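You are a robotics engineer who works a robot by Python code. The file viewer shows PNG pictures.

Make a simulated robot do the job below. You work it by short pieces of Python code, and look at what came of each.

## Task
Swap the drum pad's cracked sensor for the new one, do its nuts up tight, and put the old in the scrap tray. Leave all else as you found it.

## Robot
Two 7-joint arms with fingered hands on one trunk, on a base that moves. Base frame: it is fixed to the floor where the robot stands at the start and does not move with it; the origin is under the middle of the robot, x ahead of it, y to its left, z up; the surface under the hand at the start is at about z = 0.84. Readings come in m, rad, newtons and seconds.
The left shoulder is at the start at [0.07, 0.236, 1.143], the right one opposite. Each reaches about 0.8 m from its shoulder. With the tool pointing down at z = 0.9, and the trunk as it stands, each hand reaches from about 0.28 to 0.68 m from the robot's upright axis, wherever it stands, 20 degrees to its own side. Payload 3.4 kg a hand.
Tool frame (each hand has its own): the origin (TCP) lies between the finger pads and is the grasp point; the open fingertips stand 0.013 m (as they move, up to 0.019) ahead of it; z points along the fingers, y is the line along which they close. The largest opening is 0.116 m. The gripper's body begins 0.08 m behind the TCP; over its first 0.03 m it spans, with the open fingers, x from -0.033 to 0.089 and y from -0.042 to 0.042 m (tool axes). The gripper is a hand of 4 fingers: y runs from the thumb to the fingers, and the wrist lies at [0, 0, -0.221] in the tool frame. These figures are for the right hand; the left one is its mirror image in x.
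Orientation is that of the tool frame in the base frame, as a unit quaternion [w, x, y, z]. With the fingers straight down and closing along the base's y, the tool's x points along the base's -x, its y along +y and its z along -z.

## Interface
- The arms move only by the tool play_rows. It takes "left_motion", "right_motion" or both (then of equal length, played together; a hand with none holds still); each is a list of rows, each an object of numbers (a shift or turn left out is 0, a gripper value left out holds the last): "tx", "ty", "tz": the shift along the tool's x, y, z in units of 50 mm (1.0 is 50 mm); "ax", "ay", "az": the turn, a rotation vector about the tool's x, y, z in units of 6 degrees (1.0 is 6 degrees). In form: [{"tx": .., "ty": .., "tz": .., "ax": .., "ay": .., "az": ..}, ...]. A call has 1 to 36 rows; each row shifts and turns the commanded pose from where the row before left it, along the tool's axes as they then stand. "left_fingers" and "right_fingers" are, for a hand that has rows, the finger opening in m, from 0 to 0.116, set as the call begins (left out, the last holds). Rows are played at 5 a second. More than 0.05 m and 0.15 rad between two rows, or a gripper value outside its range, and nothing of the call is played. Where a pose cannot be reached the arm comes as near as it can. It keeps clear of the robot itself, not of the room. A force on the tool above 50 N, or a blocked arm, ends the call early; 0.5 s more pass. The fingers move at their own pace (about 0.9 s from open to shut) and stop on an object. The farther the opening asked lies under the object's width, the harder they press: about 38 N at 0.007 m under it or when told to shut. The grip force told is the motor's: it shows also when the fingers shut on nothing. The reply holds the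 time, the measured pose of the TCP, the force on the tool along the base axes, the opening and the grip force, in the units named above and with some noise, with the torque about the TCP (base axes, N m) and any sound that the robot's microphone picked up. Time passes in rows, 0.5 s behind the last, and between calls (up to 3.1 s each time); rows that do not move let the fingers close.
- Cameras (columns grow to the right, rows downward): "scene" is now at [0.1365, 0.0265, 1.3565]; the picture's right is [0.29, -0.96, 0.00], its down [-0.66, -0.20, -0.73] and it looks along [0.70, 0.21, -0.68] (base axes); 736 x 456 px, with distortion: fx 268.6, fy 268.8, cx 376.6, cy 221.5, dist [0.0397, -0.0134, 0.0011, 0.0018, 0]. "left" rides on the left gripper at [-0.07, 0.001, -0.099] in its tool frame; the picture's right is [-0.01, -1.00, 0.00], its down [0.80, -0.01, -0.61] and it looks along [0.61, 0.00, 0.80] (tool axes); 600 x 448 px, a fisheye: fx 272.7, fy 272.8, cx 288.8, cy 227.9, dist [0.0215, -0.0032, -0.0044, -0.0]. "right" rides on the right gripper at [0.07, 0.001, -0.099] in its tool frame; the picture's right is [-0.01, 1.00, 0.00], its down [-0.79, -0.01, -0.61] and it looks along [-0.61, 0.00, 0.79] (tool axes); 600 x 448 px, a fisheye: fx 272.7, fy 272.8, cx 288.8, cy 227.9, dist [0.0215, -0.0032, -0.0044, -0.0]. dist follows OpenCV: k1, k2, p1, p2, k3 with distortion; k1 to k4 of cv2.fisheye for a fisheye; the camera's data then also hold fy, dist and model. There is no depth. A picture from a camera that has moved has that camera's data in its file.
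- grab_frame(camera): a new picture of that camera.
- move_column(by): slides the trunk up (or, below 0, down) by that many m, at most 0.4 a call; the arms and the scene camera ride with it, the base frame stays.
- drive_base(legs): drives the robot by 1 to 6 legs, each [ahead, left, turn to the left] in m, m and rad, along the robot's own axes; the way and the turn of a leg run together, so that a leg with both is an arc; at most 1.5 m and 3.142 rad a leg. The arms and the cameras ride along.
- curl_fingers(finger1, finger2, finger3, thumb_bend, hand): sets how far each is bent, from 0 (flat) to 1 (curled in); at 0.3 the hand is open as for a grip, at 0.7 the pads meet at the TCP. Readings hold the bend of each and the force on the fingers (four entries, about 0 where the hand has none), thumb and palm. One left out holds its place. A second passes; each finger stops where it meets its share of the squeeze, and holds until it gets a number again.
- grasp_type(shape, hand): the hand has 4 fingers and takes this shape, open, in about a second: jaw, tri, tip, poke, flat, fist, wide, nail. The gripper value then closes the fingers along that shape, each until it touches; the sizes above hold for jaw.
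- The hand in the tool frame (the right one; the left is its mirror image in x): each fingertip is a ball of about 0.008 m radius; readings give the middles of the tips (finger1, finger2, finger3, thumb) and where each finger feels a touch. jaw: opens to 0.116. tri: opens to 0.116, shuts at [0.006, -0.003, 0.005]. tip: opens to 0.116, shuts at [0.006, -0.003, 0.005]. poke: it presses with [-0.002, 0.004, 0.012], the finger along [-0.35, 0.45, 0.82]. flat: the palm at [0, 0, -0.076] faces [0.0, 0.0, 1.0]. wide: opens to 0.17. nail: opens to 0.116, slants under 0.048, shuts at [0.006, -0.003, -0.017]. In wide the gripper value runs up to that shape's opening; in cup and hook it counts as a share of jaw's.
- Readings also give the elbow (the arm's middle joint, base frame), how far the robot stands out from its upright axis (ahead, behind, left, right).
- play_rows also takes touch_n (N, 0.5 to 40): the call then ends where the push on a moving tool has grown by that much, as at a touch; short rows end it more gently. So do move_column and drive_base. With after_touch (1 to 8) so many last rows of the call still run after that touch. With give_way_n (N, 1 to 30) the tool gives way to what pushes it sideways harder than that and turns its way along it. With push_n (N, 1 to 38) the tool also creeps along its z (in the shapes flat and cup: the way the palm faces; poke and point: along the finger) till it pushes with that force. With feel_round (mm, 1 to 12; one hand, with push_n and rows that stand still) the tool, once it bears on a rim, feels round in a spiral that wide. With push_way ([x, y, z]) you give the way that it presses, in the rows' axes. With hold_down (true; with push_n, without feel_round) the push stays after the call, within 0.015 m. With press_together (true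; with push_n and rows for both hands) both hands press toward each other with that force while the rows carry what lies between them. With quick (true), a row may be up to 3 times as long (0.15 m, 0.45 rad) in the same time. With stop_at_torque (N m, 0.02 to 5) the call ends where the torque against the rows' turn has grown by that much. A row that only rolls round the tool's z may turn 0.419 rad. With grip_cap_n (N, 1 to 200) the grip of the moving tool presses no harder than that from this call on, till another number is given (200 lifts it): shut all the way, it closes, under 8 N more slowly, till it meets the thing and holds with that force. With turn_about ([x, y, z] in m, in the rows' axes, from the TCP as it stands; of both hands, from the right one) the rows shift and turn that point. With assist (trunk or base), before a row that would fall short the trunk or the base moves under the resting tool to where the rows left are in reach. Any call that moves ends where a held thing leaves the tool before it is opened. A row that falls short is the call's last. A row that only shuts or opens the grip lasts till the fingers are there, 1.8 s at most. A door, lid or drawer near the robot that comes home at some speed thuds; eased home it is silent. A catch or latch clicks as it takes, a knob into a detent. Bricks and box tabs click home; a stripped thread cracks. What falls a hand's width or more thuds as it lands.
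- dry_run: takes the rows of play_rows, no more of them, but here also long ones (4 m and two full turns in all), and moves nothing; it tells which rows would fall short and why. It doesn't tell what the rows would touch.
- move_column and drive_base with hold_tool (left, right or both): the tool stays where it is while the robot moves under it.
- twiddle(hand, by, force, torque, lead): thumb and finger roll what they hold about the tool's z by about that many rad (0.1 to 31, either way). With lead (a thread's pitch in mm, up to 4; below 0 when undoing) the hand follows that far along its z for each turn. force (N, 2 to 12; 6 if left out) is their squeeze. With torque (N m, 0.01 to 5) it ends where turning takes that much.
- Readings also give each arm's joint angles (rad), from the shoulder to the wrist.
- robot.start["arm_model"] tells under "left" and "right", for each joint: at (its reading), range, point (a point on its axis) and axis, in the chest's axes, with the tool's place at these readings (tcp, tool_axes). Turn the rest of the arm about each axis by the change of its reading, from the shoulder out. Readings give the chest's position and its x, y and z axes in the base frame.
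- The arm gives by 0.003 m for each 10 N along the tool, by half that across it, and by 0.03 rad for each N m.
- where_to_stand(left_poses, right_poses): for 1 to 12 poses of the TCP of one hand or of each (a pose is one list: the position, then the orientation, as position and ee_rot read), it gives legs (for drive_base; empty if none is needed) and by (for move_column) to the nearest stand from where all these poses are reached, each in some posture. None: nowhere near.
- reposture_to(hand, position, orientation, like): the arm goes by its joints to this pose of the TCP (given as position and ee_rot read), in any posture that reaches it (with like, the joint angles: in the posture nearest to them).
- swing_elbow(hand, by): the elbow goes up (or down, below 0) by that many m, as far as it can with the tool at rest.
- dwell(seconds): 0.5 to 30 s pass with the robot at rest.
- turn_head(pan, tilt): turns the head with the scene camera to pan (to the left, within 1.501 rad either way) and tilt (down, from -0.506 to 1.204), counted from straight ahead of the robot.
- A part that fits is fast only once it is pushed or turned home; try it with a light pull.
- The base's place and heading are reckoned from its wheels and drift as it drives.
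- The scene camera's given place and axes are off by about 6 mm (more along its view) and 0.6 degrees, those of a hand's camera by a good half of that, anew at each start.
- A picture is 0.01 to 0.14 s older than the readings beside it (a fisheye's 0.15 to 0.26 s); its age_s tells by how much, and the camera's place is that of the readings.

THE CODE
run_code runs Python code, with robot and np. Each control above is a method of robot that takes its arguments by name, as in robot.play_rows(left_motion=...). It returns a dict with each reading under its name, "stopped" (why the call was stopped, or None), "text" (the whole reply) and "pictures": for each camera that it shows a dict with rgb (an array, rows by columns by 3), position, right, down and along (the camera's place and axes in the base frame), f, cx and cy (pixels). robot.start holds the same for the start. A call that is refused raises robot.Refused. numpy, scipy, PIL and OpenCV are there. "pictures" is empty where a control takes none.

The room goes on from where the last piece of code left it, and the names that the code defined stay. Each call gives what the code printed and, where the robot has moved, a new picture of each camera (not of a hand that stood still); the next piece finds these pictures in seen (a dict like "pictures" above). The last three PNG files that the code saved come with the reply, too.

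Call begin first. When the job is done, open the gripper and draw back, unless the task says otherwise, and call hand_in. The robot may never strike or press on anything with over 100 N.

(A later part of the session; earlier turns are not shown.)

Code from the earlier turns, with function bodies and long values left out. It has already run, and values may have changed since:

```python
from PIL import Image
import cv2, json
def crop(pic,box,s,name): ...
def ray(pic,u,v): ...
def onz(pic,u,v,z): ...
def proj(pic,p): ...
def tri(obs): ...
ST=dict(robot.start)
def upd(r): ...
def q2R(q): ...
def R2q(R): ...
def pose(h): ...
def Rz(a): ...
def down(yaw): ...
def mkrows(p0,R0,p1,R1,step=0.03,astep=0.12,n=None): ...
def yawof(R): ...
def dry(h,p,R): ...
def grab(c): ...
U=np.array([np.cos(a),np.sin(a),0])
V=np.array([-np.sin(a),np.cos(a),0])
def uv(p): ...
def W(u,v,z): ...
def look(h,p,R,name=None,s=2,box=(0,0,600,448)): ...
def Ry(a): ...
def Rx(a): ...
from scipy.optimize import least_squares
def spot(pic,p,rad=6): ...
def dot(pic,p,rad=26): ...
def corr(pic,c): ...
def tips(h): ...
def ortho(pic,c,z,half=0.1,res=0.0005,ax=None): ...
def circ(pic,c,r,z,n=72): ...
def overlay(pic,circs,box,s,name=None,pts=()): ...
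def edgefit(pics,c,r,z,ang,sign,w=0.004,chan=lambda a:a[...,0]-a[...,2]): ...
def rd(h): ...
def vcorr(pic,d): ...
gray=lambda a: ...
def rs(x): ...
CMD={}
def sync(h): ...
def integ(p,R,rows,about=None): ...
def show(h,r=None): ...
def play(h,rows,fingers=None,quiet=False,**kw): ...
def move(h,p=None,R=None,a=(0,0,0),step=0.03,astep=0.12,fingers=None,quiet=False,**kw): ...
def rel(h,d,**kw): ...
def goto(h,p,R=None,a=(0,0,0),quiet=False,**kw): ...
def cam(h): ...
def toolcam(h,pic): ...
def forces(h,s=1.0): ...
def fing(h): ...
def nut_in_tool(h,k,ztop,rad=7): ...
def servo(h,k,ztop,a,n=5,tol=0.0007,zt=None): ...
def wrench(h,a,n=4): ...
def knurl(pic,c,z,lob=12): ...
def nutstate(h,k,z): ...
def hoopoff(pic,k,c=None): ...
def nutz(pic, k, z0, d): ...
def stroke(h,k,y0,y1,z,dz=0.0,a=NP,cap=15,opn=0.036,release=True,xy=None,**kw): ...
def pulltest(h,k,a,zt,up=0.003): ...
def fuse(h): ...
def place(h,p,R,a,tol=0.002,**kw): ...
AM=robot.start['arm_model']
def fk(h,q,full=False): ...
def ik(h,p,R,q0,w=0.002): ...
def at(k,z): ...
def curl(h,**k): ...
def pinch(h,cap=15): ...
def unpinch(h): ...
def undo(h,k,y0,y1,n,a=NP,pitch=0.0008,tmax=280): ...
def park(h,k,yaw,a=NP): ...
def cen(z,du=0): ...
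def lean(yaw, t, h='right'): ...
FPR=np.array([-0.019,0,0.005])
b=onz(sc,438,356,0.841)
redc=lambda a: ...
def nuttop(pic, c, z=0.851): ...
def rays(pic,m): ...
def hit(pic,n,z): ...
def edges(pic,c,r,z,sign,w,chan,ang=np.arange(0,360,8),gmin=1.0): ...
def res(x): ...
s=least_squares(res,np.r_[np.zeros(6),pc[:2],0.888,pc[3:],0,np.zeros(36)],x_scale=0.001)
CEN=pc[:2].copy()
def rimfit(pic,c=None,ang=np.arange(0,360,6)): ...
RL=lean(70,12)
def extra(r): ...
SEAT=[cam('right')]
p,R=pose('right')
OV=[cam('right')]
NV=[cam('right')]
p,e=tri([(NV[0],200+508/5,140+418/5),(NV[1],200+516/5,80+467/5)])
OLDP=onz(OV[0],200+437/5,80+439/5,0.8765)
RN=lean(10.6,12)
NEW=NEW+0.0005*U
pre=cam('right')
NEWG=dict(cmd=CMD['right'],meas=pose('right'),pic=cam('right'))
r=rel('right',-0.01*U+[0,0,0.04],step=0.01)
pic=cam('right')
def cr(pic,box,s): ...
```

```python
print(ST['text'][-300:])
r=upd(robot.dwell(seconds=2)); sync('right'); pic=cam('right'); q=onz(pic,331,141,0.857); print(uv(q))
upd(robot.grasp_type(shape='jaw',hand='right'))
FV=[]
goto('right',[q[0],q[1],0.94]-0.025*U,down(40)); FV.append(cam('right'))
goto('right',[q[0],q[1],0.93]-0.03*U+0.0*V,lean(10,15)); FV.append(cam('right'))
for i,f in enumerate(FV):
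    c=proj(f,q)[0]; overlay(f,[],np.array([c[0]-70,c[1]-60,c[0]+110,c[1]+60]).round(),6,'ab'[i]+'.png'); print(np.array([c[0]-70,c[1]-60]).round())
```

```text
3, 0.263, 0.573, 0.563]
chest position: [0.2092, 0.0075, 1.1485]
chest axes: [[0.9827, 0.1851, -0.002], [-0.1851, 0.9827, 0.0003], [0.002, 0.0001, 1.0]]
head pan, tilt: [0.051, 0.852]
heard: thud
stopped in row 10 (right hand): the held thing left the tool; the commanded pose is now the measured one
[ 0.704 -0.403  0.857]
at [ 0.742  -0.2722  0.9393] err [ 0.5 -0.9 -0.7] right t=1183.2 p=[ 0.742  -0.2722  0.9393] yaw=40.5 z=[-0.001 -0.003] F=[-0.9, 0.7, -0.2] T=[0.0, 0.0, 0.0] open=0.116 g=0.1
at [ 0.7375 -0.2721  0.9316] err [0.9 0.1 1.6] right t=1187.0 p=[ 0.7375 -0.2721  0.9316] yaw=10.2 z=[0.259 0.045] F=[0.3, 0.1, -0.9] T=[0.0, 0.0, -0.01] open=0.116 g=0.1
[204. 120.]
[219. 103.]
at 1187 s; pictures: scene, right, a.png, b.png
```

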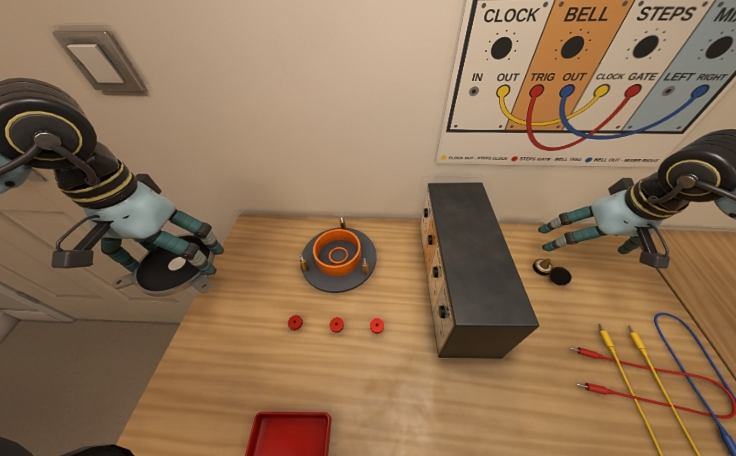

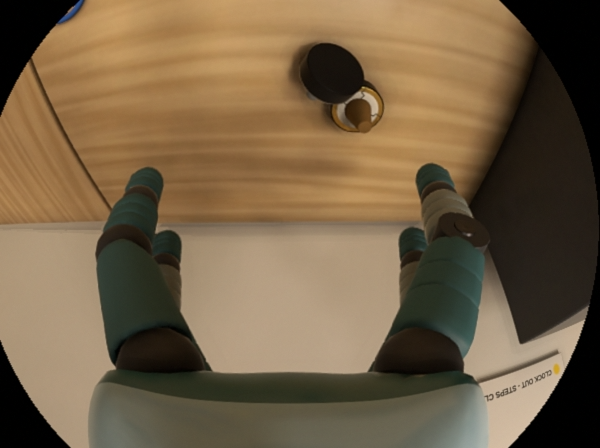

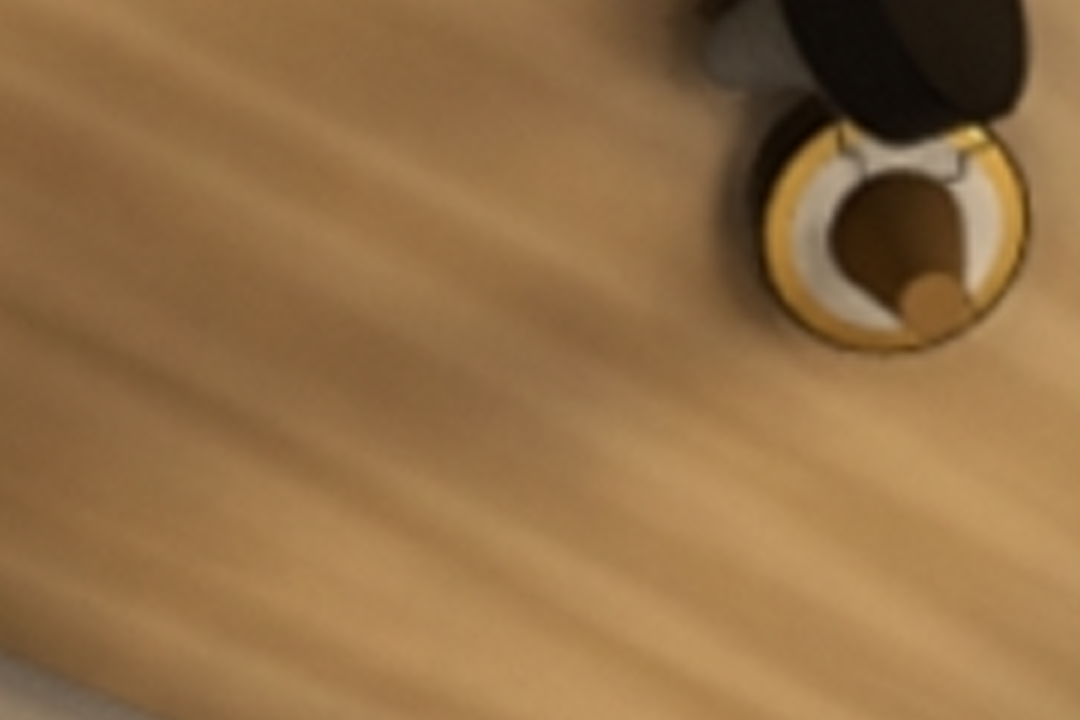

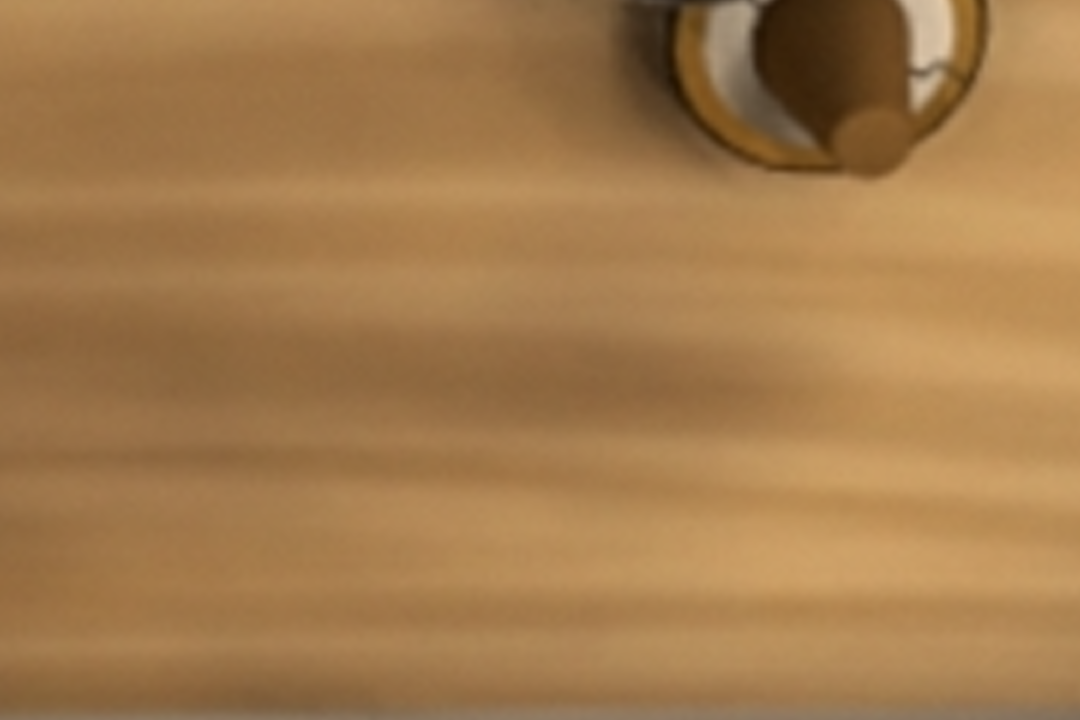

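```python
a0=cam('right'); upd(robot.dwell(seconds=8)); a1=cam('right'); upd(robot.dwell(seconds=3)); a2=cam('right')
Image.fromarray(np.hstack([cr(q,(280,20,400,150),3.5) for q in (a0,a1,a2)])).save('a.png')
q=onz(a2,332,72,0.86); print(uv(q))
FV=[]
goto('right',[q[0],q[1],0.93],down(10)); FV.append(cam('right'))
goto('right',[q[0],q[1],0.93]-0.02*V,down(100)); FV.append(cam('right'))
for i,f in enumerate(FV):
    c=proj(f,q)[0]; overlay(f,[],np.array([c[0]-70,c[1]-60,c[0]+80,c[1]+70]).round(),7,'bc'[i]+'.png'); print(np.array([c[0]-70,c[1]-60]).round())
```

```text
[ 0.634 -0.378  0.86 ]
at [ 0.6928 -0.2551  0.931 ] err [ 0.5 -0.3  1. ] right t=1199.8 p=[ 0.6928 -0.2551  0.931 ] yaw=10.2 z=[-0.002 -0.   ] F=[-0.9, 0.2, 0.4] T=[0.0, 0.0, -0.01] open=0.116 g=0.1
at [ 0.6955 -0.2741  0.9297] err [-0.5  0.4 -0.3] right t=1203.8 p=[ 0.6955 -0.2741  0.9297] yaw=99.7 z=[-0.006  0.002] F=[0.0, -0.3, 0.0] T=[0.02, 0.0, -0.03] open=0.116 g=0.0
[219.  99.]
[217. 122.]
at 1204 s; pictures: scene, right, a.png, b.png, c.png
```

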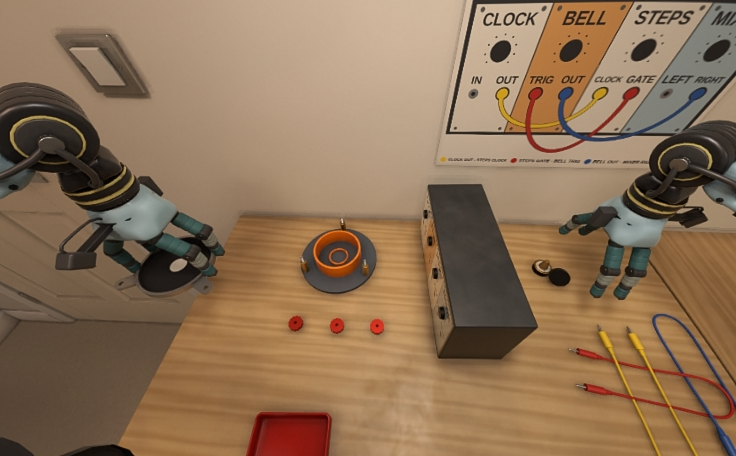

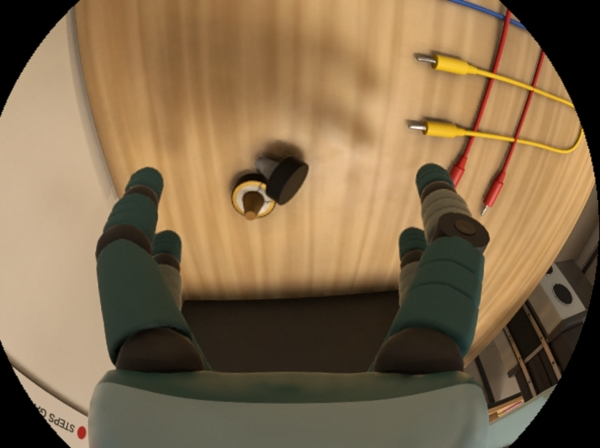

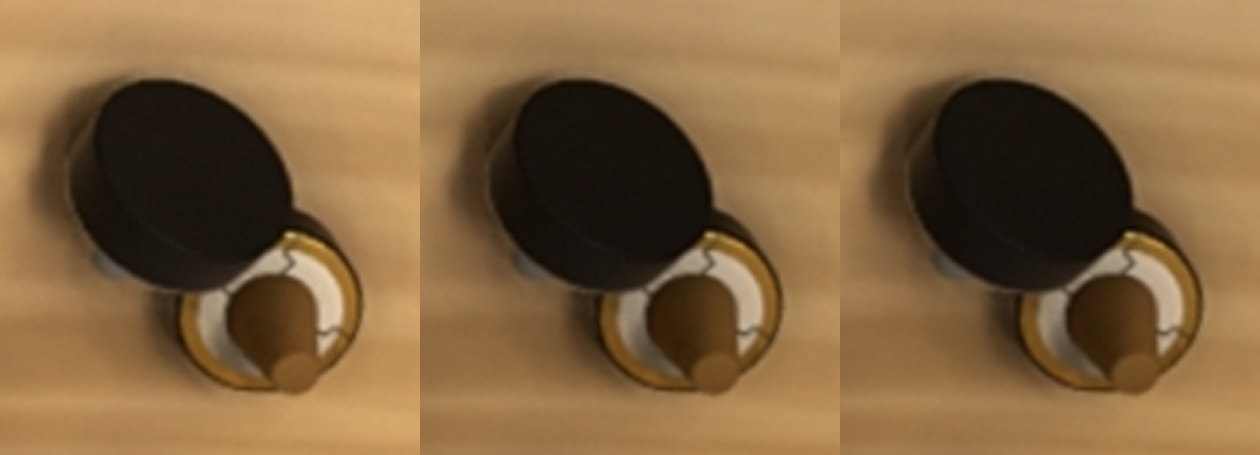

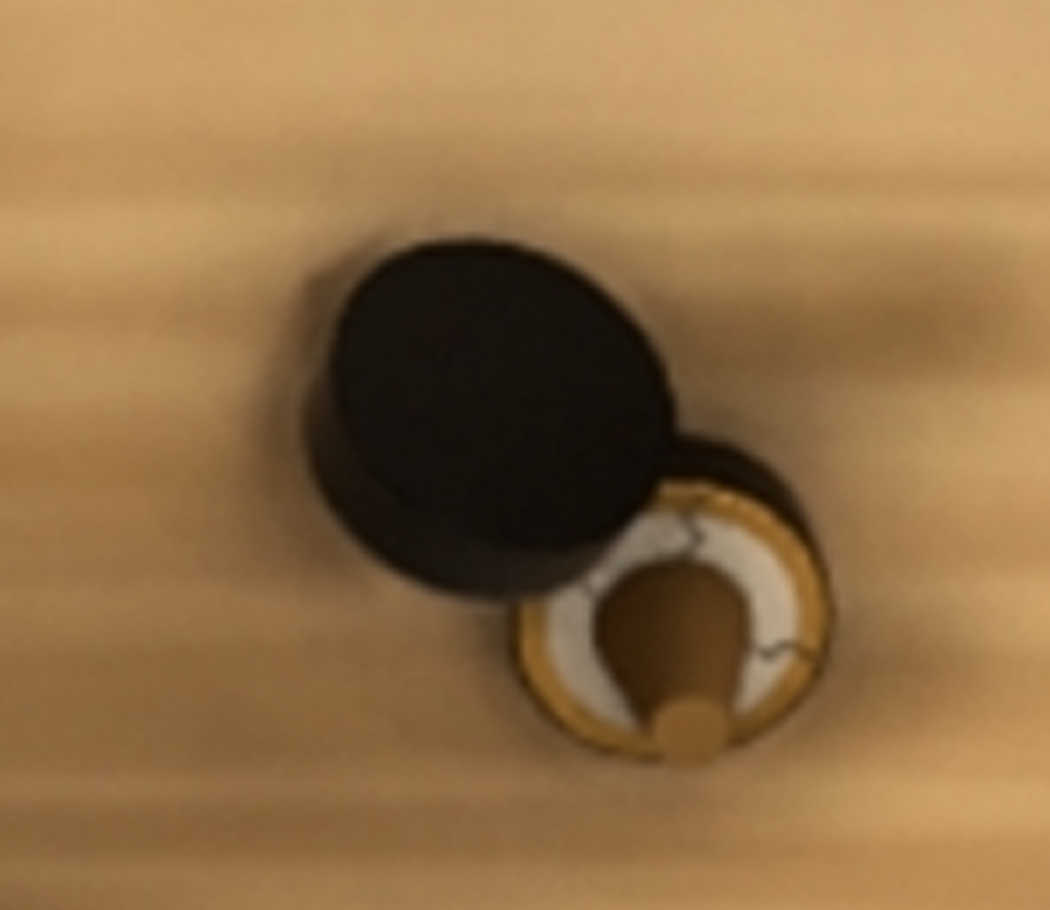

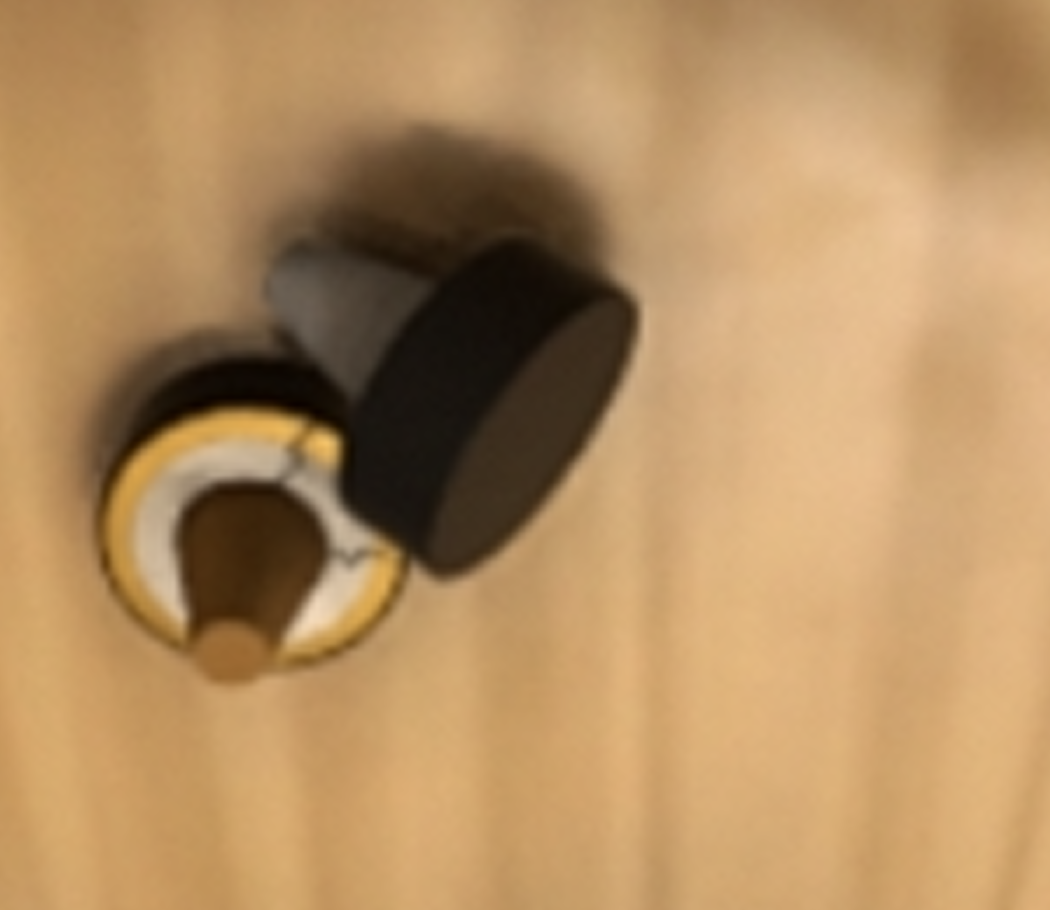

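```python
o,e=tri([(FV[0],219+692/7,99+730/7),(FV[1],217+229/7,122+652/7)]); print('old top',o,uv(o),e)
b,e=tri([(FV[0],219+505/7,99+395/7),(FV[1],217+535/7,122+435/7)]); print('new base',b,uv(b),e)
t=onz(FV[1],217+295/7,122+275/7,0.8445); print('tip',uv(t),np.linalg.norm(t-b))
ax=(t-b)/np.linalg.norm(t-b); print('azimuth',np.degrees(np.arctan2(ax[1],ax[0])),'pitch',np.degrees(np.arcsin(ax[2])))
def sensor_pts(b,ax,n=36):
    e1=np.cross(ax,[0.3,0.1,0.95]); e1/=np.linalg.norm(e1); e2=np.cross(ax,e1); t=np.linspace(0,2*np.pi,n)[:,None]
    return np.vstack([b+h*ax+r*(np.cos(t)*e1+np.sin(t)*e2) for h,r in((0,0.0168),(0.012,0.0168),(0.035,0.004))])
def dots(pic,pts,box,s):
    box=np.array(box); im=overlay(pic,[],box,s)
    for p in (proj(pic,pts)-box[:2])*s: cv2.circle(im,(int(round(p[0])),int(round(p[1]))),1,(0,255,0),-1)
    return im
pts=np.vstack([sensor_pts(b,ax),sensor_pts(np.r_[o[:2],0.841],np.array([0,0,1.]))])
Image.fromarray(np.hstack([dots(FV[0],pts,(250,120,350,220),6),dots(FV[1],pts,(222,135,322,235),6)])).save('a.png')
d=(o-b-0.006*ax)[:2]; print('new->old',np.degrees(np.arctan2(d[1],d[0])),np.linalg.norm(d))
```

```text
old top [ 0.7158761  -0.23094311  0.87298229] [ 0.661 -0.359  0.873] [0.0005, 0.0005]
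new base [ 0.68827878 -0.25463138  0.86243918] [ 0.63  -0.377  0.862] [0.0006, 0.0006]
tip [ 0.654 -0.388  0.844] 0.03220876207850743
azimuth -13.395616423380758 pitch -33.84621508472851
new->old 47.51819028684258 0.03368546050443483
at 1204 s; pictures: a.png
```

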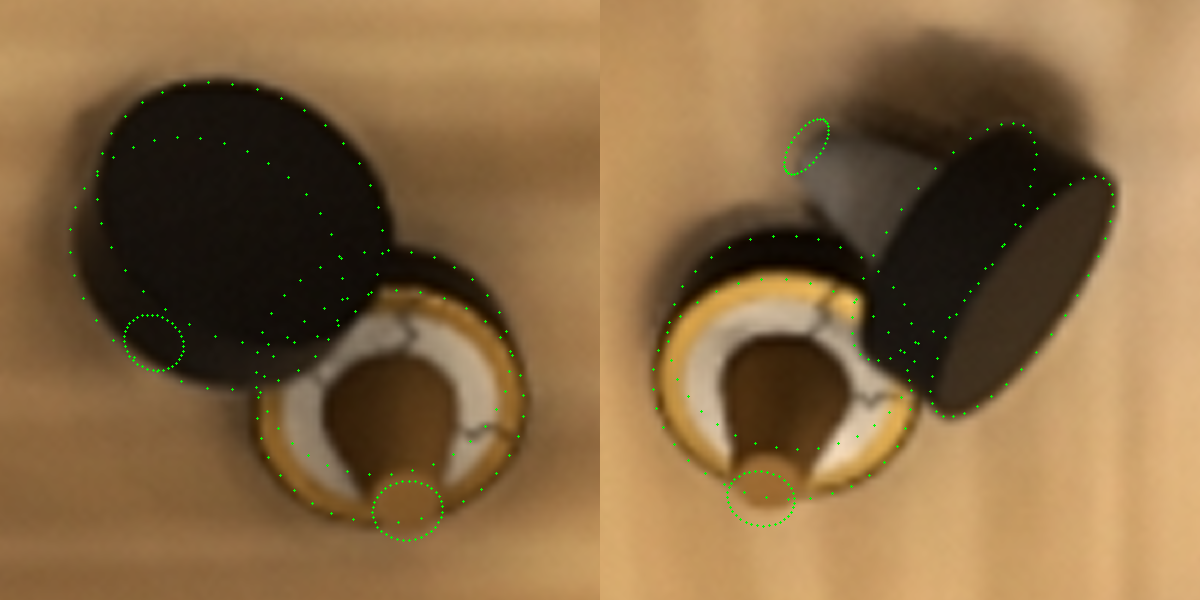

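```python
HS=0.0325
goto('right',[o[0],o[1],0.93],lean(48,8),a=FPR)
for i in range(3): curl('right',finger1=0.02,thumb_bend=0.02,finger2=0.6,finger3=0.6)
play('right',[{}],grip_cap_n=18,quiet=True)
goto('right',[o[0],o[1],0.888],lean(48,8),a=FPR,step=0.01); G1=cam('right')
print(place('right',np.array([o[0],o[1],0.863]),lean(48,8),FPR,tol=0.0013)); G2=cam('right')
pts=sensor_pts(np.r_[o[:2],0.838],np.array([0,0,1.])); p,R=pose('right'); T=[p+R@t for t in tips('right')]
Image.fromarray(np.hstack([dots(G1,pts,(230,130,350,290),5),dots(G2,np.vstack([pts,T]),(230,130,350,290),5)])).save('a.png')
```

```text
at [ 0.7153 -0.2311  0.932 ] err [-0.6 -0.1  2. ] right t=1208.0 p=[ 0.7023 -0.2456  0.9344] yaw=48.1 z=[0.089 0.099] F=[0.1, -0.1, 1.0] T=[-0.01, -0.03, -0.04] open=0.116 g=0.2
at [ 0.716  -0.2315  0.8879] err [ 0.1 -0.5 -0.1] right t=1215.6 p=[ 0.703  -0.246   0.8903] yaw=48.1 z=[0.089 0.099] F=[-0.1, -0.3, -0.3] T=[-0.03, 0.01, 0.03] open=0.1653 g=0.0
(array([-0.00086622,  0.000164  ,  0.00127373]), array([ 0.04, -0.15,  0.16]))
at 1219 s; pictures: scene, right, a.png
```

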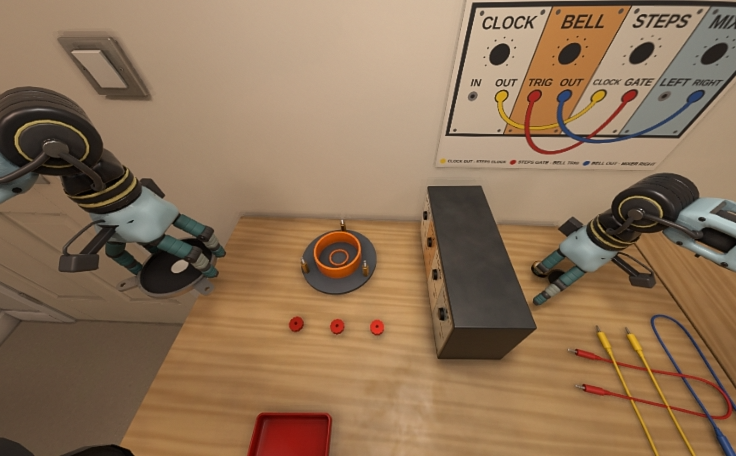

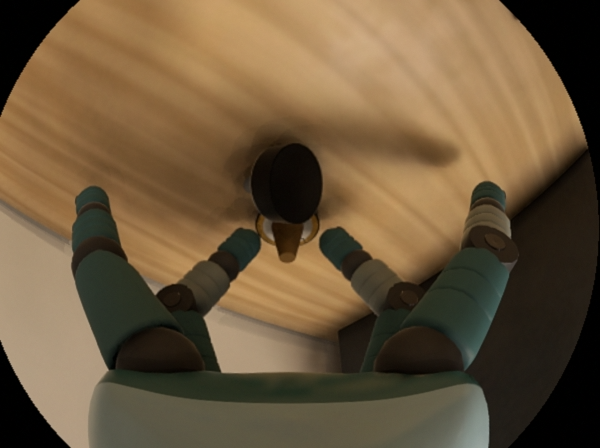

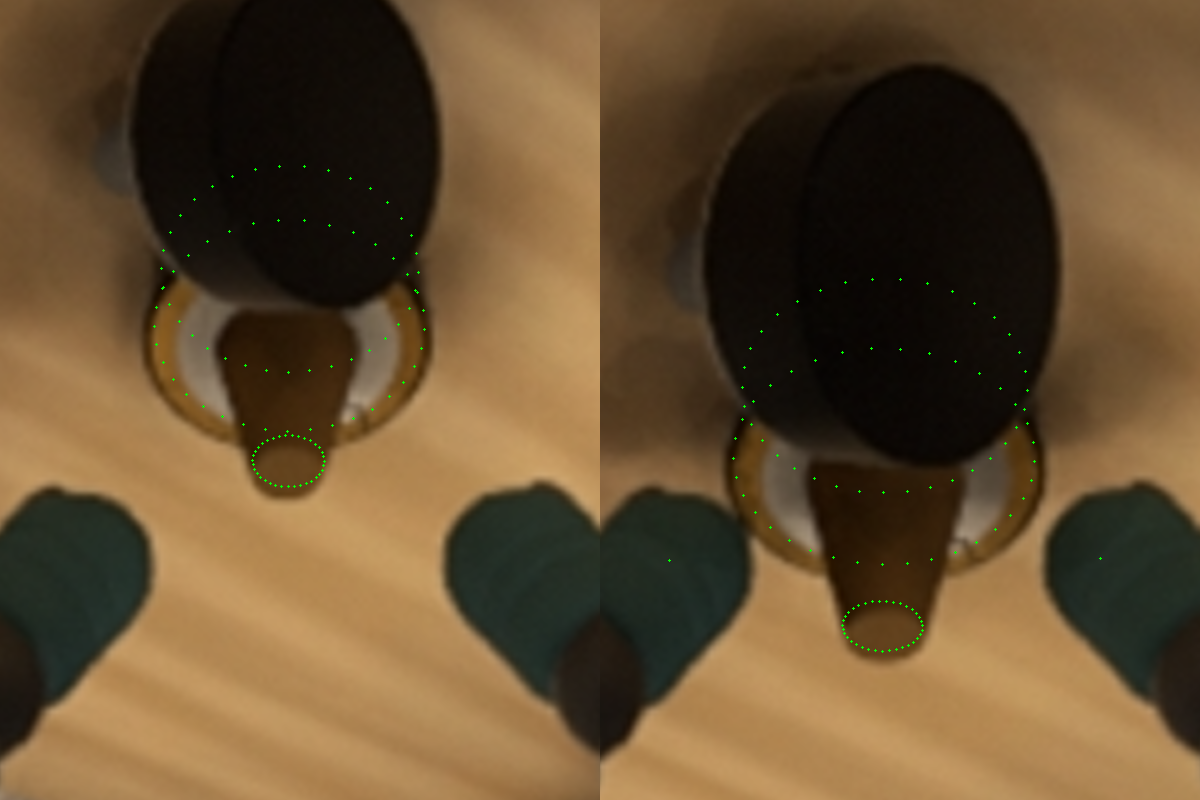

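```python
d48=np.array([np.cos(np.radians(48)),np.sin(np.radians(48)),0])
rel('right',0.0012*d48+[0,0,-0.001],quiet=True); rd('right'); p,R=pose('right'); print(p+R@FPR-np.r_[o[:2],0.863])
r=curl('right',finger2=0.85,finger3=0.85); rd('right'); rd('right'); fing('right'); ims=[cam('right')]
r=rel('right',0.004*d48+[0,0,0.002],step=0.001,quiet=True); r=rel('right',0.04*d48+[0,0,0.004],step=0.004,quiet=True); rd('right'); fing('right'); ims.append(cam('right'))
upd(robot.dwell(seconds=10)); fing('right'); ims.append(cam('right'))
for i in range(2):
    play('right',[dict(tx=0.3),dict(tx=-0.3),dict(ty=0.2),dict(ty=-0.2),dict(az=1),dict(az=-1)] if False else [dict(ty=0.2),dict(ty=-0.2),dict(az=0.7),dict(az=-0.7)],quiet=True)
rd('right'); fing('right'); ims.append(cam('right'))
Image.fromarray(np.hstack([cr(q,(245,150,335,280),3.5) for q in ims])).save('a.png')
```

```text
[0.00093754 0.00235797 0.00165787]
   tips [[0.0193, 0.0899, -0.0101], [-0.0187, 0.0125, 0.003], [-0.0186, -0.0114, 0.0023], [0.019, -0.09, -0.0094]] ff [0.0, 5.2, 5.2, 0.0, 0.0, 0.0] bend [0.03, 0.68, 0.68, 0.04] {'right_touch': [None, [-0.0187, 0.0059, 0.0039], [-0.0183, -0.0062, 0.0044], None]}
   tips [[0.0193, 0.0899, -0.0101], [-0.0187, 0.0125, 0.003], [-0.0192, -0.011, 0.003], [0.019, -0.09, -0.0094]] ff [0.0, 5.1, 5.1, 0.0, 0.1, 0.0] bend [0.03, 0.68, 0.68, 0.04] {'right_touch': [None, [-0.0183, 0.0059, 0.0037], [-0.0192, -0.0058, 0.0042], None]}
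   tips [[0.0193, 0.0899, -0.0101], [-0.0187, 0.0125, 0.003], [-0.0192, -0.011, 0.003], [0.019, -0.09, -0.0094]] ff [0.0, 5.2, 5.2, 0.0, 0.0, 0.1] bend [0.03, 0.68, 0.68, 0.04] {'right_touch': [None, [-0.0181, 0.0054, 0.0039], [-0.019, -0.0064, 0.0039], None]}
   tips [[0.0193, 0.0899, -0.0101], [-0.0187, 0.0125, 0.003], [-0.0192, -0.011, 0.003], [0.019, -0.09, -0.0094]] ff [0.0, 5.3, 5.2, 0.0, 0.1, 0.0] bend [0.03, 0.68, 0.68, 0.04] {'right_touch': [None, [-0.0167, 0.0061, 0.0037], [-0.0186, -0.0059, 0.0038], None]}
at 1241 s; pictures: scene, right, a.png
```

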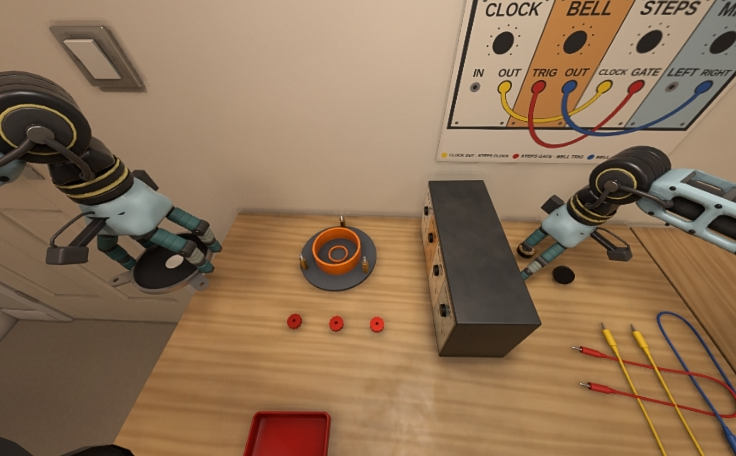

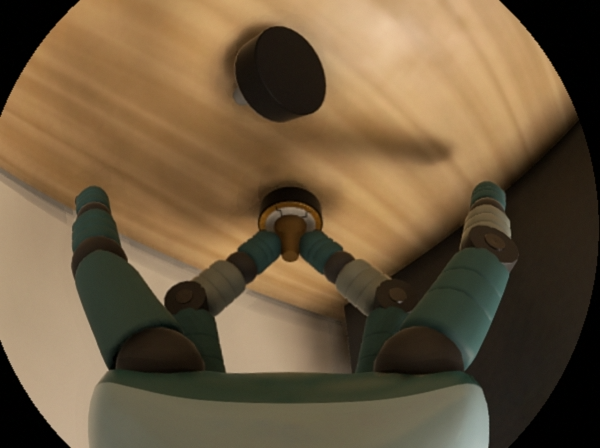

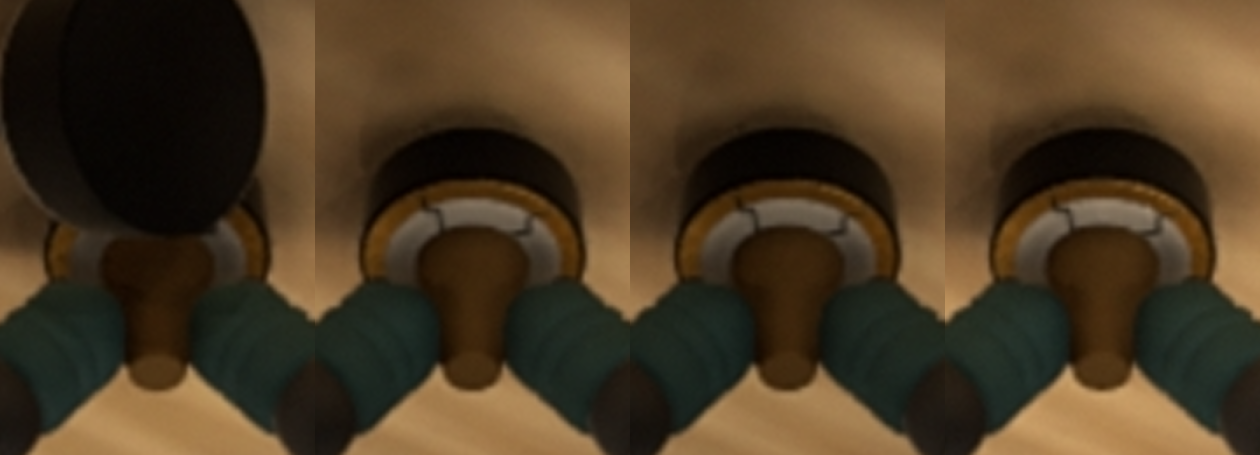

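```python
p,R=pose('right'); c=p+R@FPR
goto('right',c+[0,0,0.03],a=FPR,step=0.008,quiet=True)
OLDP=W(0.73,-0.56,0.841)
goto('right',W(0.72,-0.40,0.90),lean(30,8),a=FPR,step=0.012,astep=0.05,quiet=True)
goto('right',OLDP+[0,0,0.058],lean(15,8),a=FPR,step=0.012,astep=0.05); print(ST['stands out'])
goto('right',OLDP+[0,0,0.030],a=FPR,step=0.008)
r=move('right',OLDP+[0,0,0.016],a=FPR,step=0.001,touch_n=2.0); print(forces('right')); p,R=pose('right'); print('pinch height',(p+R@FPR)[2]-0.841)
curl('right',finger2=0.59,finger3=0.59); rd('right')
rel('right',[0,0,0.02],step=0.004,quiet=True); rel('right',-0.03*U+[0,0,0.05],quiet=True); rd('right')
FV=[]
goto('right',W(0.62,-0.38,0.93),down(10)); FV.append(cam('right'))
goto('right',W(0.635,-0.40,0.93),down(100)); FV.append(cam('right'))
goto('right',W(0.635,-0.38,0.93),down(165)); FV.append(cam('right'))
Image.fromarray(np.hstack([dots(f,sensor_pts(b,ax),np.r_[proj(f,b)[0]-45,proj(f,b)[0]+45].round(),5) for f in FV])).save('a.png'); print([ (proj(f,b)[0]-45).round() for f in FV])
```

```text
at [ 0.8204 -0.4172  0.9001] err [-0.1 -1.1  1.1] right t=1252.8 p=[ 0.8016 -0.4223  0.9025] yaw=15.1 z=[0.13  0.033] F=[0.2, 0.0, 0.5] T=[0.06, -0.04, -0.01] open=0.1653 g=5.2
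[0.534, 0.263, 0.572, 0.636]
at [ 0.822  -0.4177  0.8717] err [ 1.5 -1.6  0.7] right t=1256.2 p=[ 0.8032 -0.4228  0.874 ] yaw=15.1 z=[0.136 0.036] F=[0.8, -0.2, -0.3] T=[0.01, -0.01, 0.03] open=0.1653 g=4.8
right t=1259.0 p=[ 0.8027 -0.4224  0.8678] yaw=15.1 z=[0.136 0.036] F=[0.1, -0.3, 0.5] T=[0.06, -0.01, 0.01] open=0.1653 g=5.3
[-0.01  0.01  0.28]
pinch height 0.024524635420884344
at [ 0.6786 -0.2592  0.9296] err [-0.7  0.3 -0.4] right t=1269.5 p=[ 0.6786 -0.2592  0.9296] yaw=9.9 z=[-0.     0.004] F=[0.2, 0.1, -0.2] T=[-0.01, -0.01, 0.02] open=0.1653 g=0.1
at [ 0.6978 -0.2756  0.9287] err [ 0.1  0.8 -1.3] right t=1274.9 p=[ 0.6978 -0.2756  0.9287] yaw=100.0 z=[-0.     0.006] F=[-0.3, -0.4, -0.8] T=[0.02, -0.02, 0.02] open=0.1653 g=0.0
at [ 0.6953 -0.2563  0.9292] err [ 1.2  0.4 -0.8] right t=1279.5 p=[ 0.6953 -0.2563  0.9292] yaw=164.7 z=[-0.002 -0.002] F=[0.8, 0.4, 0.7] T=[0.0, 0.0, 0.02] open=0.1653 g=0.1
[array([246., 127.]), array([253., 143.]), array([244., 125.])]
at 1280 s; pictures: scene, right, a.png
```

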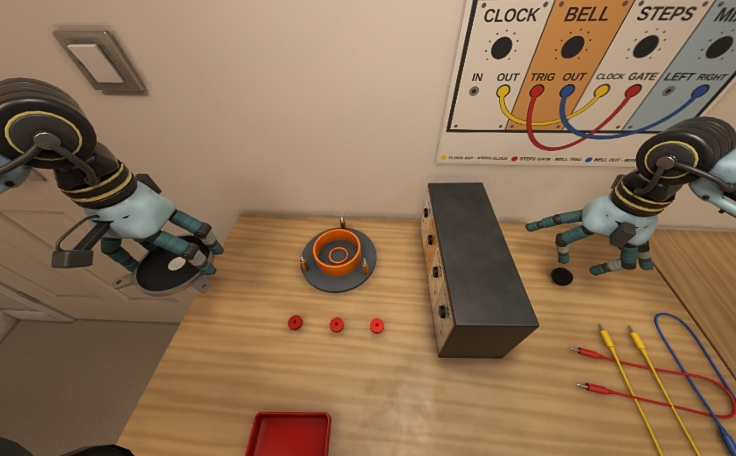

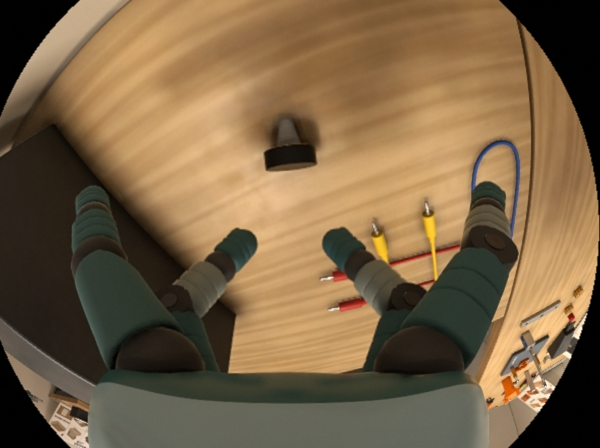

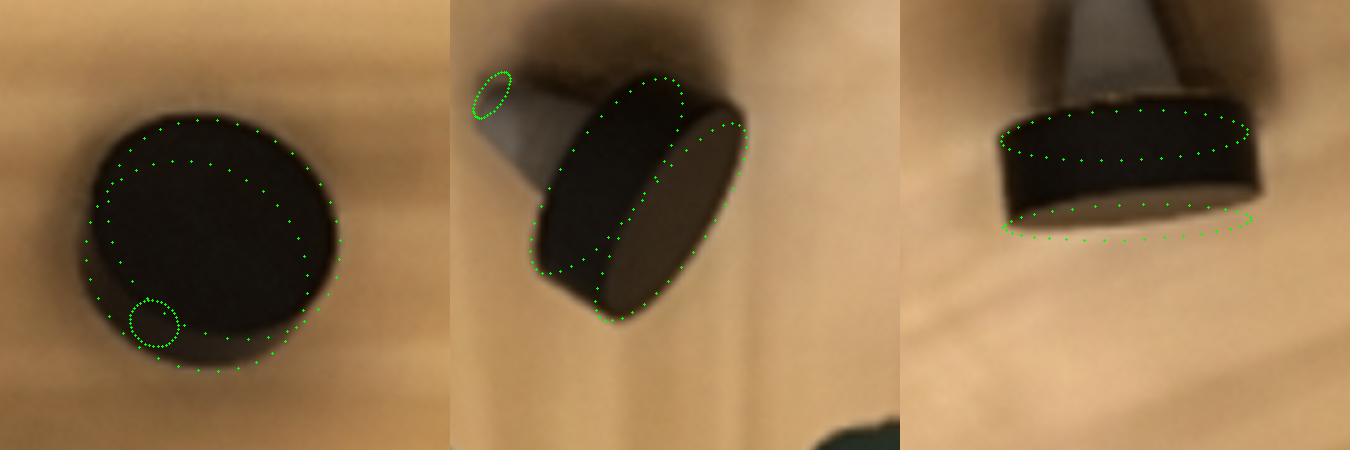

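```python
b,e=tri([(FV[0],246+214/5,127+223/5),(FV[1],253+223/5,143+212/5),(FV[2],244+234.5/5,125+208/5)]); print(b,uv(b),e)
e1=onz(FV[2],244+105/5,125+224/5,b[2]); e2=onz(FV[2],244+364/5,125+191/5,b[2]); print('dia',np.linalg.norm(e1-e2)); az=np.degrees(np.arctan2(*(e1-e2)[[1,0]]))-90; print(az)
pit=np.radians(-32); ax=np.array([np.cos(np.radians(az))*np.cos(pit),np.sin(np.radians(az))*np.cos(pit),np.sin(pit)])
def sensor_pts(b,ax,n=36):
    e1=np.cross(ax,[0.3,0.1,0.95]); e1/=np.linalg.norm(e1); e2=np.cross(ax,e1); t=np.linspace(0,2*np.pi,n)[:,None]
    return np.vstack([b+h*ax+r*(np.cos(t)*e1+np.sin(t)*e2) for h,r in((0,0.0174),(0.0125,0.0174),(0.033,0.0042))])
Image.fromarray(np.hstack([dots(f,sensor_pts(b,ax),np.r_[proj(f,b)[0]-[45,60],proj(f,b)[0]+[45,40]].round(),5) for f in FV])).save('a.png')
DC=b+0.0062*ax; YD=az+180; print(DC)
RP=lean(YD,20); UPP=W(0.71,-0.41,0.856); RU=lean(YD+10,-63)
q=ST['right_joint angles']
for p,R in [(DC,RP),(DC+[0,0,0.02],lean(YD,-20)),(UPP,RU)]:
    q,e=ik('right',p-R@FPR,R,q); print(q.round(2),round(e,4),uv(fk('right',q,True)[2][3]),uv(fk('right',q,True)[2][5]))
goto('right',DC-0.04*U+[0,0,0.05],RP,a=FPR); print(ST['stands out'],ST['right_joint angles'])
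```

```text
[ 0.68895074 -0.25599503  0.86078409] [ 0.63  -0.378  0.861] [0.0003, 0.0006, 0.0005]
dia 0.03570490376908674
-7.651058346526597
[ 0.69416183 -0.25669506  0.85749859]
[ 1.28  1.03 -1.42  1.39 -1.48  1.72 -0.89] 0.0 [ 0.434 -0.488  1.106] [ 0.725 -0.41   1.064]
[ 1.25  1.46 -1.42  2.17 -2.    1.29 -0.48] 0.0 [ 0.332 -0.537  1.134] [ 0.578 -0.361  1.097]
[ 2.12  1.72 -2.52  2.19 -2.81  0.64 -0.33] 0.0515 [ 0.266 -0.541  1.116] [ 0.528 -0.413  1.025]
at [ 0.6547 -0.2634  0.906 ] err [-0.1  0.7 -1.5] right t=1283.0 p=[ 0.6741 -0.266   0.9042] yaw=172.3 z=[-0.34   0.047] F=[-0.2, -0.8, 0.2] T=[0.02, -0.02, 0.02] open=0.1653 g=0.0
[0.536, 0.263, 0.573, 0.546] [1.339, 1.211, -1.389, 1.653, -1.412, 1.791, -0.792]
at 1283 s; pictures: scene, right, a.png
```

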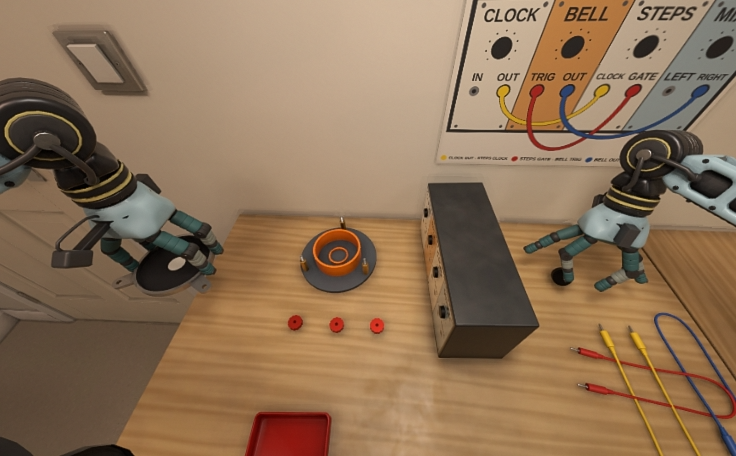

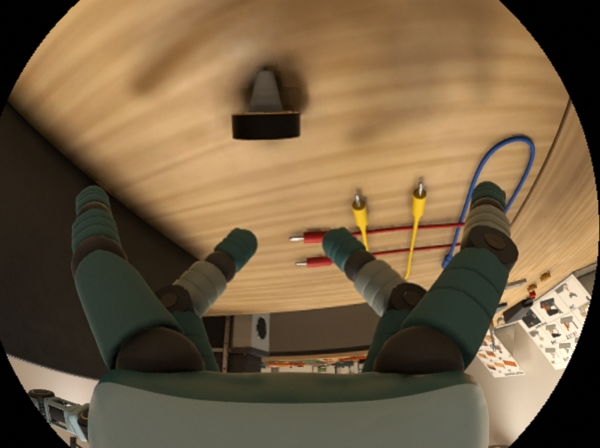

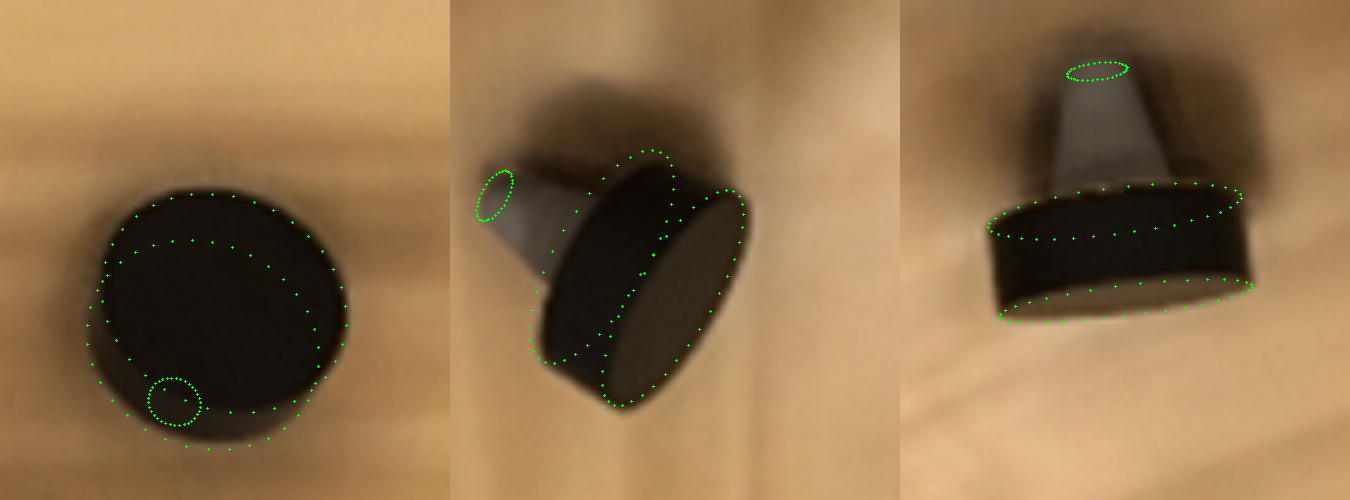

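```python
RP=lean(YD,18)
q0,_=ik('right',DC-RP@FPR,RP,ST['right_joint angles'])
lo,hi=np.array(AM['right']['range']).T
out=[]
for (u,v) in [(0.72,-0.40),(0.66,-0.36),(0.68,-0.44),(0.62,-0.36)]:
    for yw in (130,160,190,220,250,280):
        q=q0.copy(); em=0
        for s in np.linspace(0,1,7)[1:]:
            R=lean(YD+(yw-YD)*s,18+(-63-18)*s); p=DC+(W(u,v,0.856)-DC)*s
            q,e=ik('right',p-R@FPR,R,q); em=max(em,e)
        pts=fk('right',q,True)[2]
        if em<0.004: print((u,v),yw,q.round(2),round(em,4),'margin',np.minimum(q-lo,hi-q).min().round(2),'elbow',uv(pts[3]),'wrist',uv(pts[5]))
```

```text
(0.72, -0.4) 130 [ 1.27  0.89 -1.76  1.86 -2.81  1.84  0.57] 0.0 margin 0.05 elbow [ 0.459 -0.462  1.086] wrist [ 0.625 -0.232  0.976]
(0.72, -0.4) 220 [-0.14  1.61 -0.44  1.84 -2.81 -0.21 -0.57] 0.001 margin 0.05 elbow [ 0.301 -0.542  1.143] wrist [ 0.551 -0.495  0.976]
(0.72, -0.4) 250 [ 0.15  0.87  0.07  1.34 -1.23  1.32 -2.95] 0.0003 margin 0.05 elbow [ 0.33  -0.478  0.981] wrist [ 0.622 -0.566  0.976]
(0.66, -0.36) 130 [ 1.54  0.79 -2.13  2.06 -2.58  1.96  0.89] 0.0001 margin 0.05 elbow [ 0.485 -0.444  1.127] wrist [ 0.565 -0.192  0.976]
(0.66, -0.36) 220 [ 1.19  1.74 -1.84  2.11 -2.29 -0.11 -1.19] 0.0001 margin 0.4 elbow [ 0.256 -0.542  1.148] wrist [ 0.492 -0.455  0.976]
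(0.68, -0.44) 130 [ 1.39  1.07 -1.94  2.02 -2.81  1.8   0.64] 0.0 margin 0.05 elbow [ 0.426 -0.494  1.11 ] wrist [ 0.585 -0.272  0.976]
(0.68, -0.44) 220 [ 2.1   1.88 -2.52  1.85 -0.64  0.39 -2.95] 0.0025 margin 0.05 elbow [ 0.23  -0.534  1.095] wrist [ 0.511 -0.534  0.978]
(0.62, -0.36) 130 [ 1.69  0.74 -2.34  2.2  -2.46  1.96  1.1 ] 0.0001 margin 0.05 elbow [ 0.492 -0.436  1.155] wrist [ 0.525 -0.192  0.976]
(0.62, -0.36) 220 [ 1.28  1.87 -1.98  2.22 -2.43 -0.13 -1.14] 0.0 margin 0.3 elbow [ 0.218 -0.537  1.154] wrist [ 0.452 -0.455  0.976]
at 1283 s; pictures: none, as the robot has not moved
```

```python
def pathrows(h,wps,a,step=0.012,astep=0.07):
    p,R=CMD[h]; p=p+R@a; rows=[]
    for p1,R1 in wps:
        rows+=mkrows(p,R,np.array(p1),R1,step,astep); p,R=np.array(p1),R1
    return rows
for (u,v,yw,ln) in [(0.72,-0.40,185,-57),(0.72,-0.40,200,-57),(0.72,-0.40,215,-57),(0.70,-0.37,230,-57),(0.68,-0.40,172,-55),(0.72,-0.42,160,-57)]:
    wps=[(DC+[0,0,0.02],RP)]+[(DC+(W(u,v,0.856)-DC)*s+[0,0,0.02*(s<1)],lean(YD+(yw-YD)*s,18+(ln-18)*s)) for s in (0.25,0.5,0.75,1)]
    rows=pathrows('right',wps,FPR,0.04,0.14)
    r=robot.dry_run(right_motion=rows,turn_about=FPR.tolist()); print((u,v,yw,ln),len(rows),r['text'][:420])
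```

```text
(0.72, -0.4, 185, -57) 14 every row is in reach
right fingertips at the last pose, as now bent (base frame): [[0.798, -0.35, 0.896], [0.783, -0.285, 0.856], [0.779, -0.237, 0.856], [0.782, -0.17, 0.896]]
(0.72, -0.4, 200, -57) 14 every row is in reach
right fingertips at the last pose, as now bent (base frame): [[0.82, -0.343, 0.896], [0.789, -0.284, 0.856], [0.773, -0.238, 0.856], [0.759, -0.173, 0.896]]
(0.72, -0.4, 215, -57) 14 every row is in reach
right fingertips at the last pose, as now bent (base frame): [[0.84, -0.33, 0.896], [0.794, -0.281, 0.857], [0.768, -0.241, 0.856], [0.736, -0.182, 0.896]]
(0.7, -0.37, 230, -57) 14 every row is in reach
right fingertips at the last pose, as now bent (base frame): [[0.831, -0.287, 0.896], [0.774, -0.251, 0.856], [0.738, -0.219, 0.856], [0.693, -0.171, 0.896]]
(0.68, -0.4, 172, -55) 14 right hand would fall short: row 14 (row 14: joint 5 at its end (1 is at the shoulder); short by 0.005 m and 0.087 rad; another posture of the arm reaches the last pose; with assist the robot looks for a place from which the rows are in reach)
right fingertips at the last pose, as now bent (base frame): [[0.739, -0.359, 0.896], [0.738, -0.292, 0.856], [0.746, -0.244, 0.856], [0.764, -0.18, 0.896]]
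(0.72, -0.42, 160, -57) 14 every row is in reach
right fingertips at the last pose, as now bent (base frame): [[0.762, -0.368, 0.896], [0.776, -0.302, 0.857], [0.793, -0.258, 0.856], [0.824, -0.198, 0.896]]
at 1283 s; pictures: scene
```

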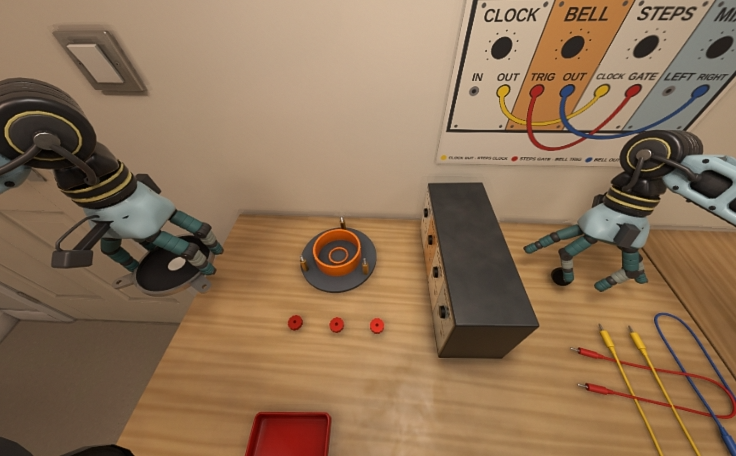

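```python
curl('right',finger2=0.52,finger3=0.52); curl('right',finger2=0.52,finger3=0.52)
goto('right',DC+[0,0,0.035],RP,a=FPR,step=0.01,touch_n=4); print(ST['stands out']); G1=cam('right')
goto('right',DC+[0,0,0.012],RP,a=FPR,step=0.006,quiet=True)
print(place('right',DC,RP,FPR,tol=0.0012)); G2=cam('right'); print(ST['stands out'])
p,R=pose('right'); T=[p+R@t for t in tips('right')]; pts=sensor_pts(b,ax)
Image.fromarray(np.hstack([dots(G1,pts,(220,130,360,290),4.5),dots(G2,np.vstack([pts,T]),(220,130,360,290),4.5)])).save('a.png')
```

```text
at [ 0.694  -0.2558  0.8922] err [-0.2  0.9 -0.3] right t=1288.9 p=[ 0.7134 -0.2584  0.891 ] yaw=172.4 z=[-0.308  0.044] F=[-0.1, 0.0, -0.8] T=[-0.02, 0.04, 0.02] open=0.1653 g=0.1
[0.573, 0.263, 0.573, 0.528]
(array([ 5.01555718e-04,  1.73117689e-05, -1.14020293e-03]), array([-0.14,  0.1 ,  0.01]))
[0.573, 0.263, 0.573, 0.525]
at 1295 s; pictures: scene, right, a.png
```

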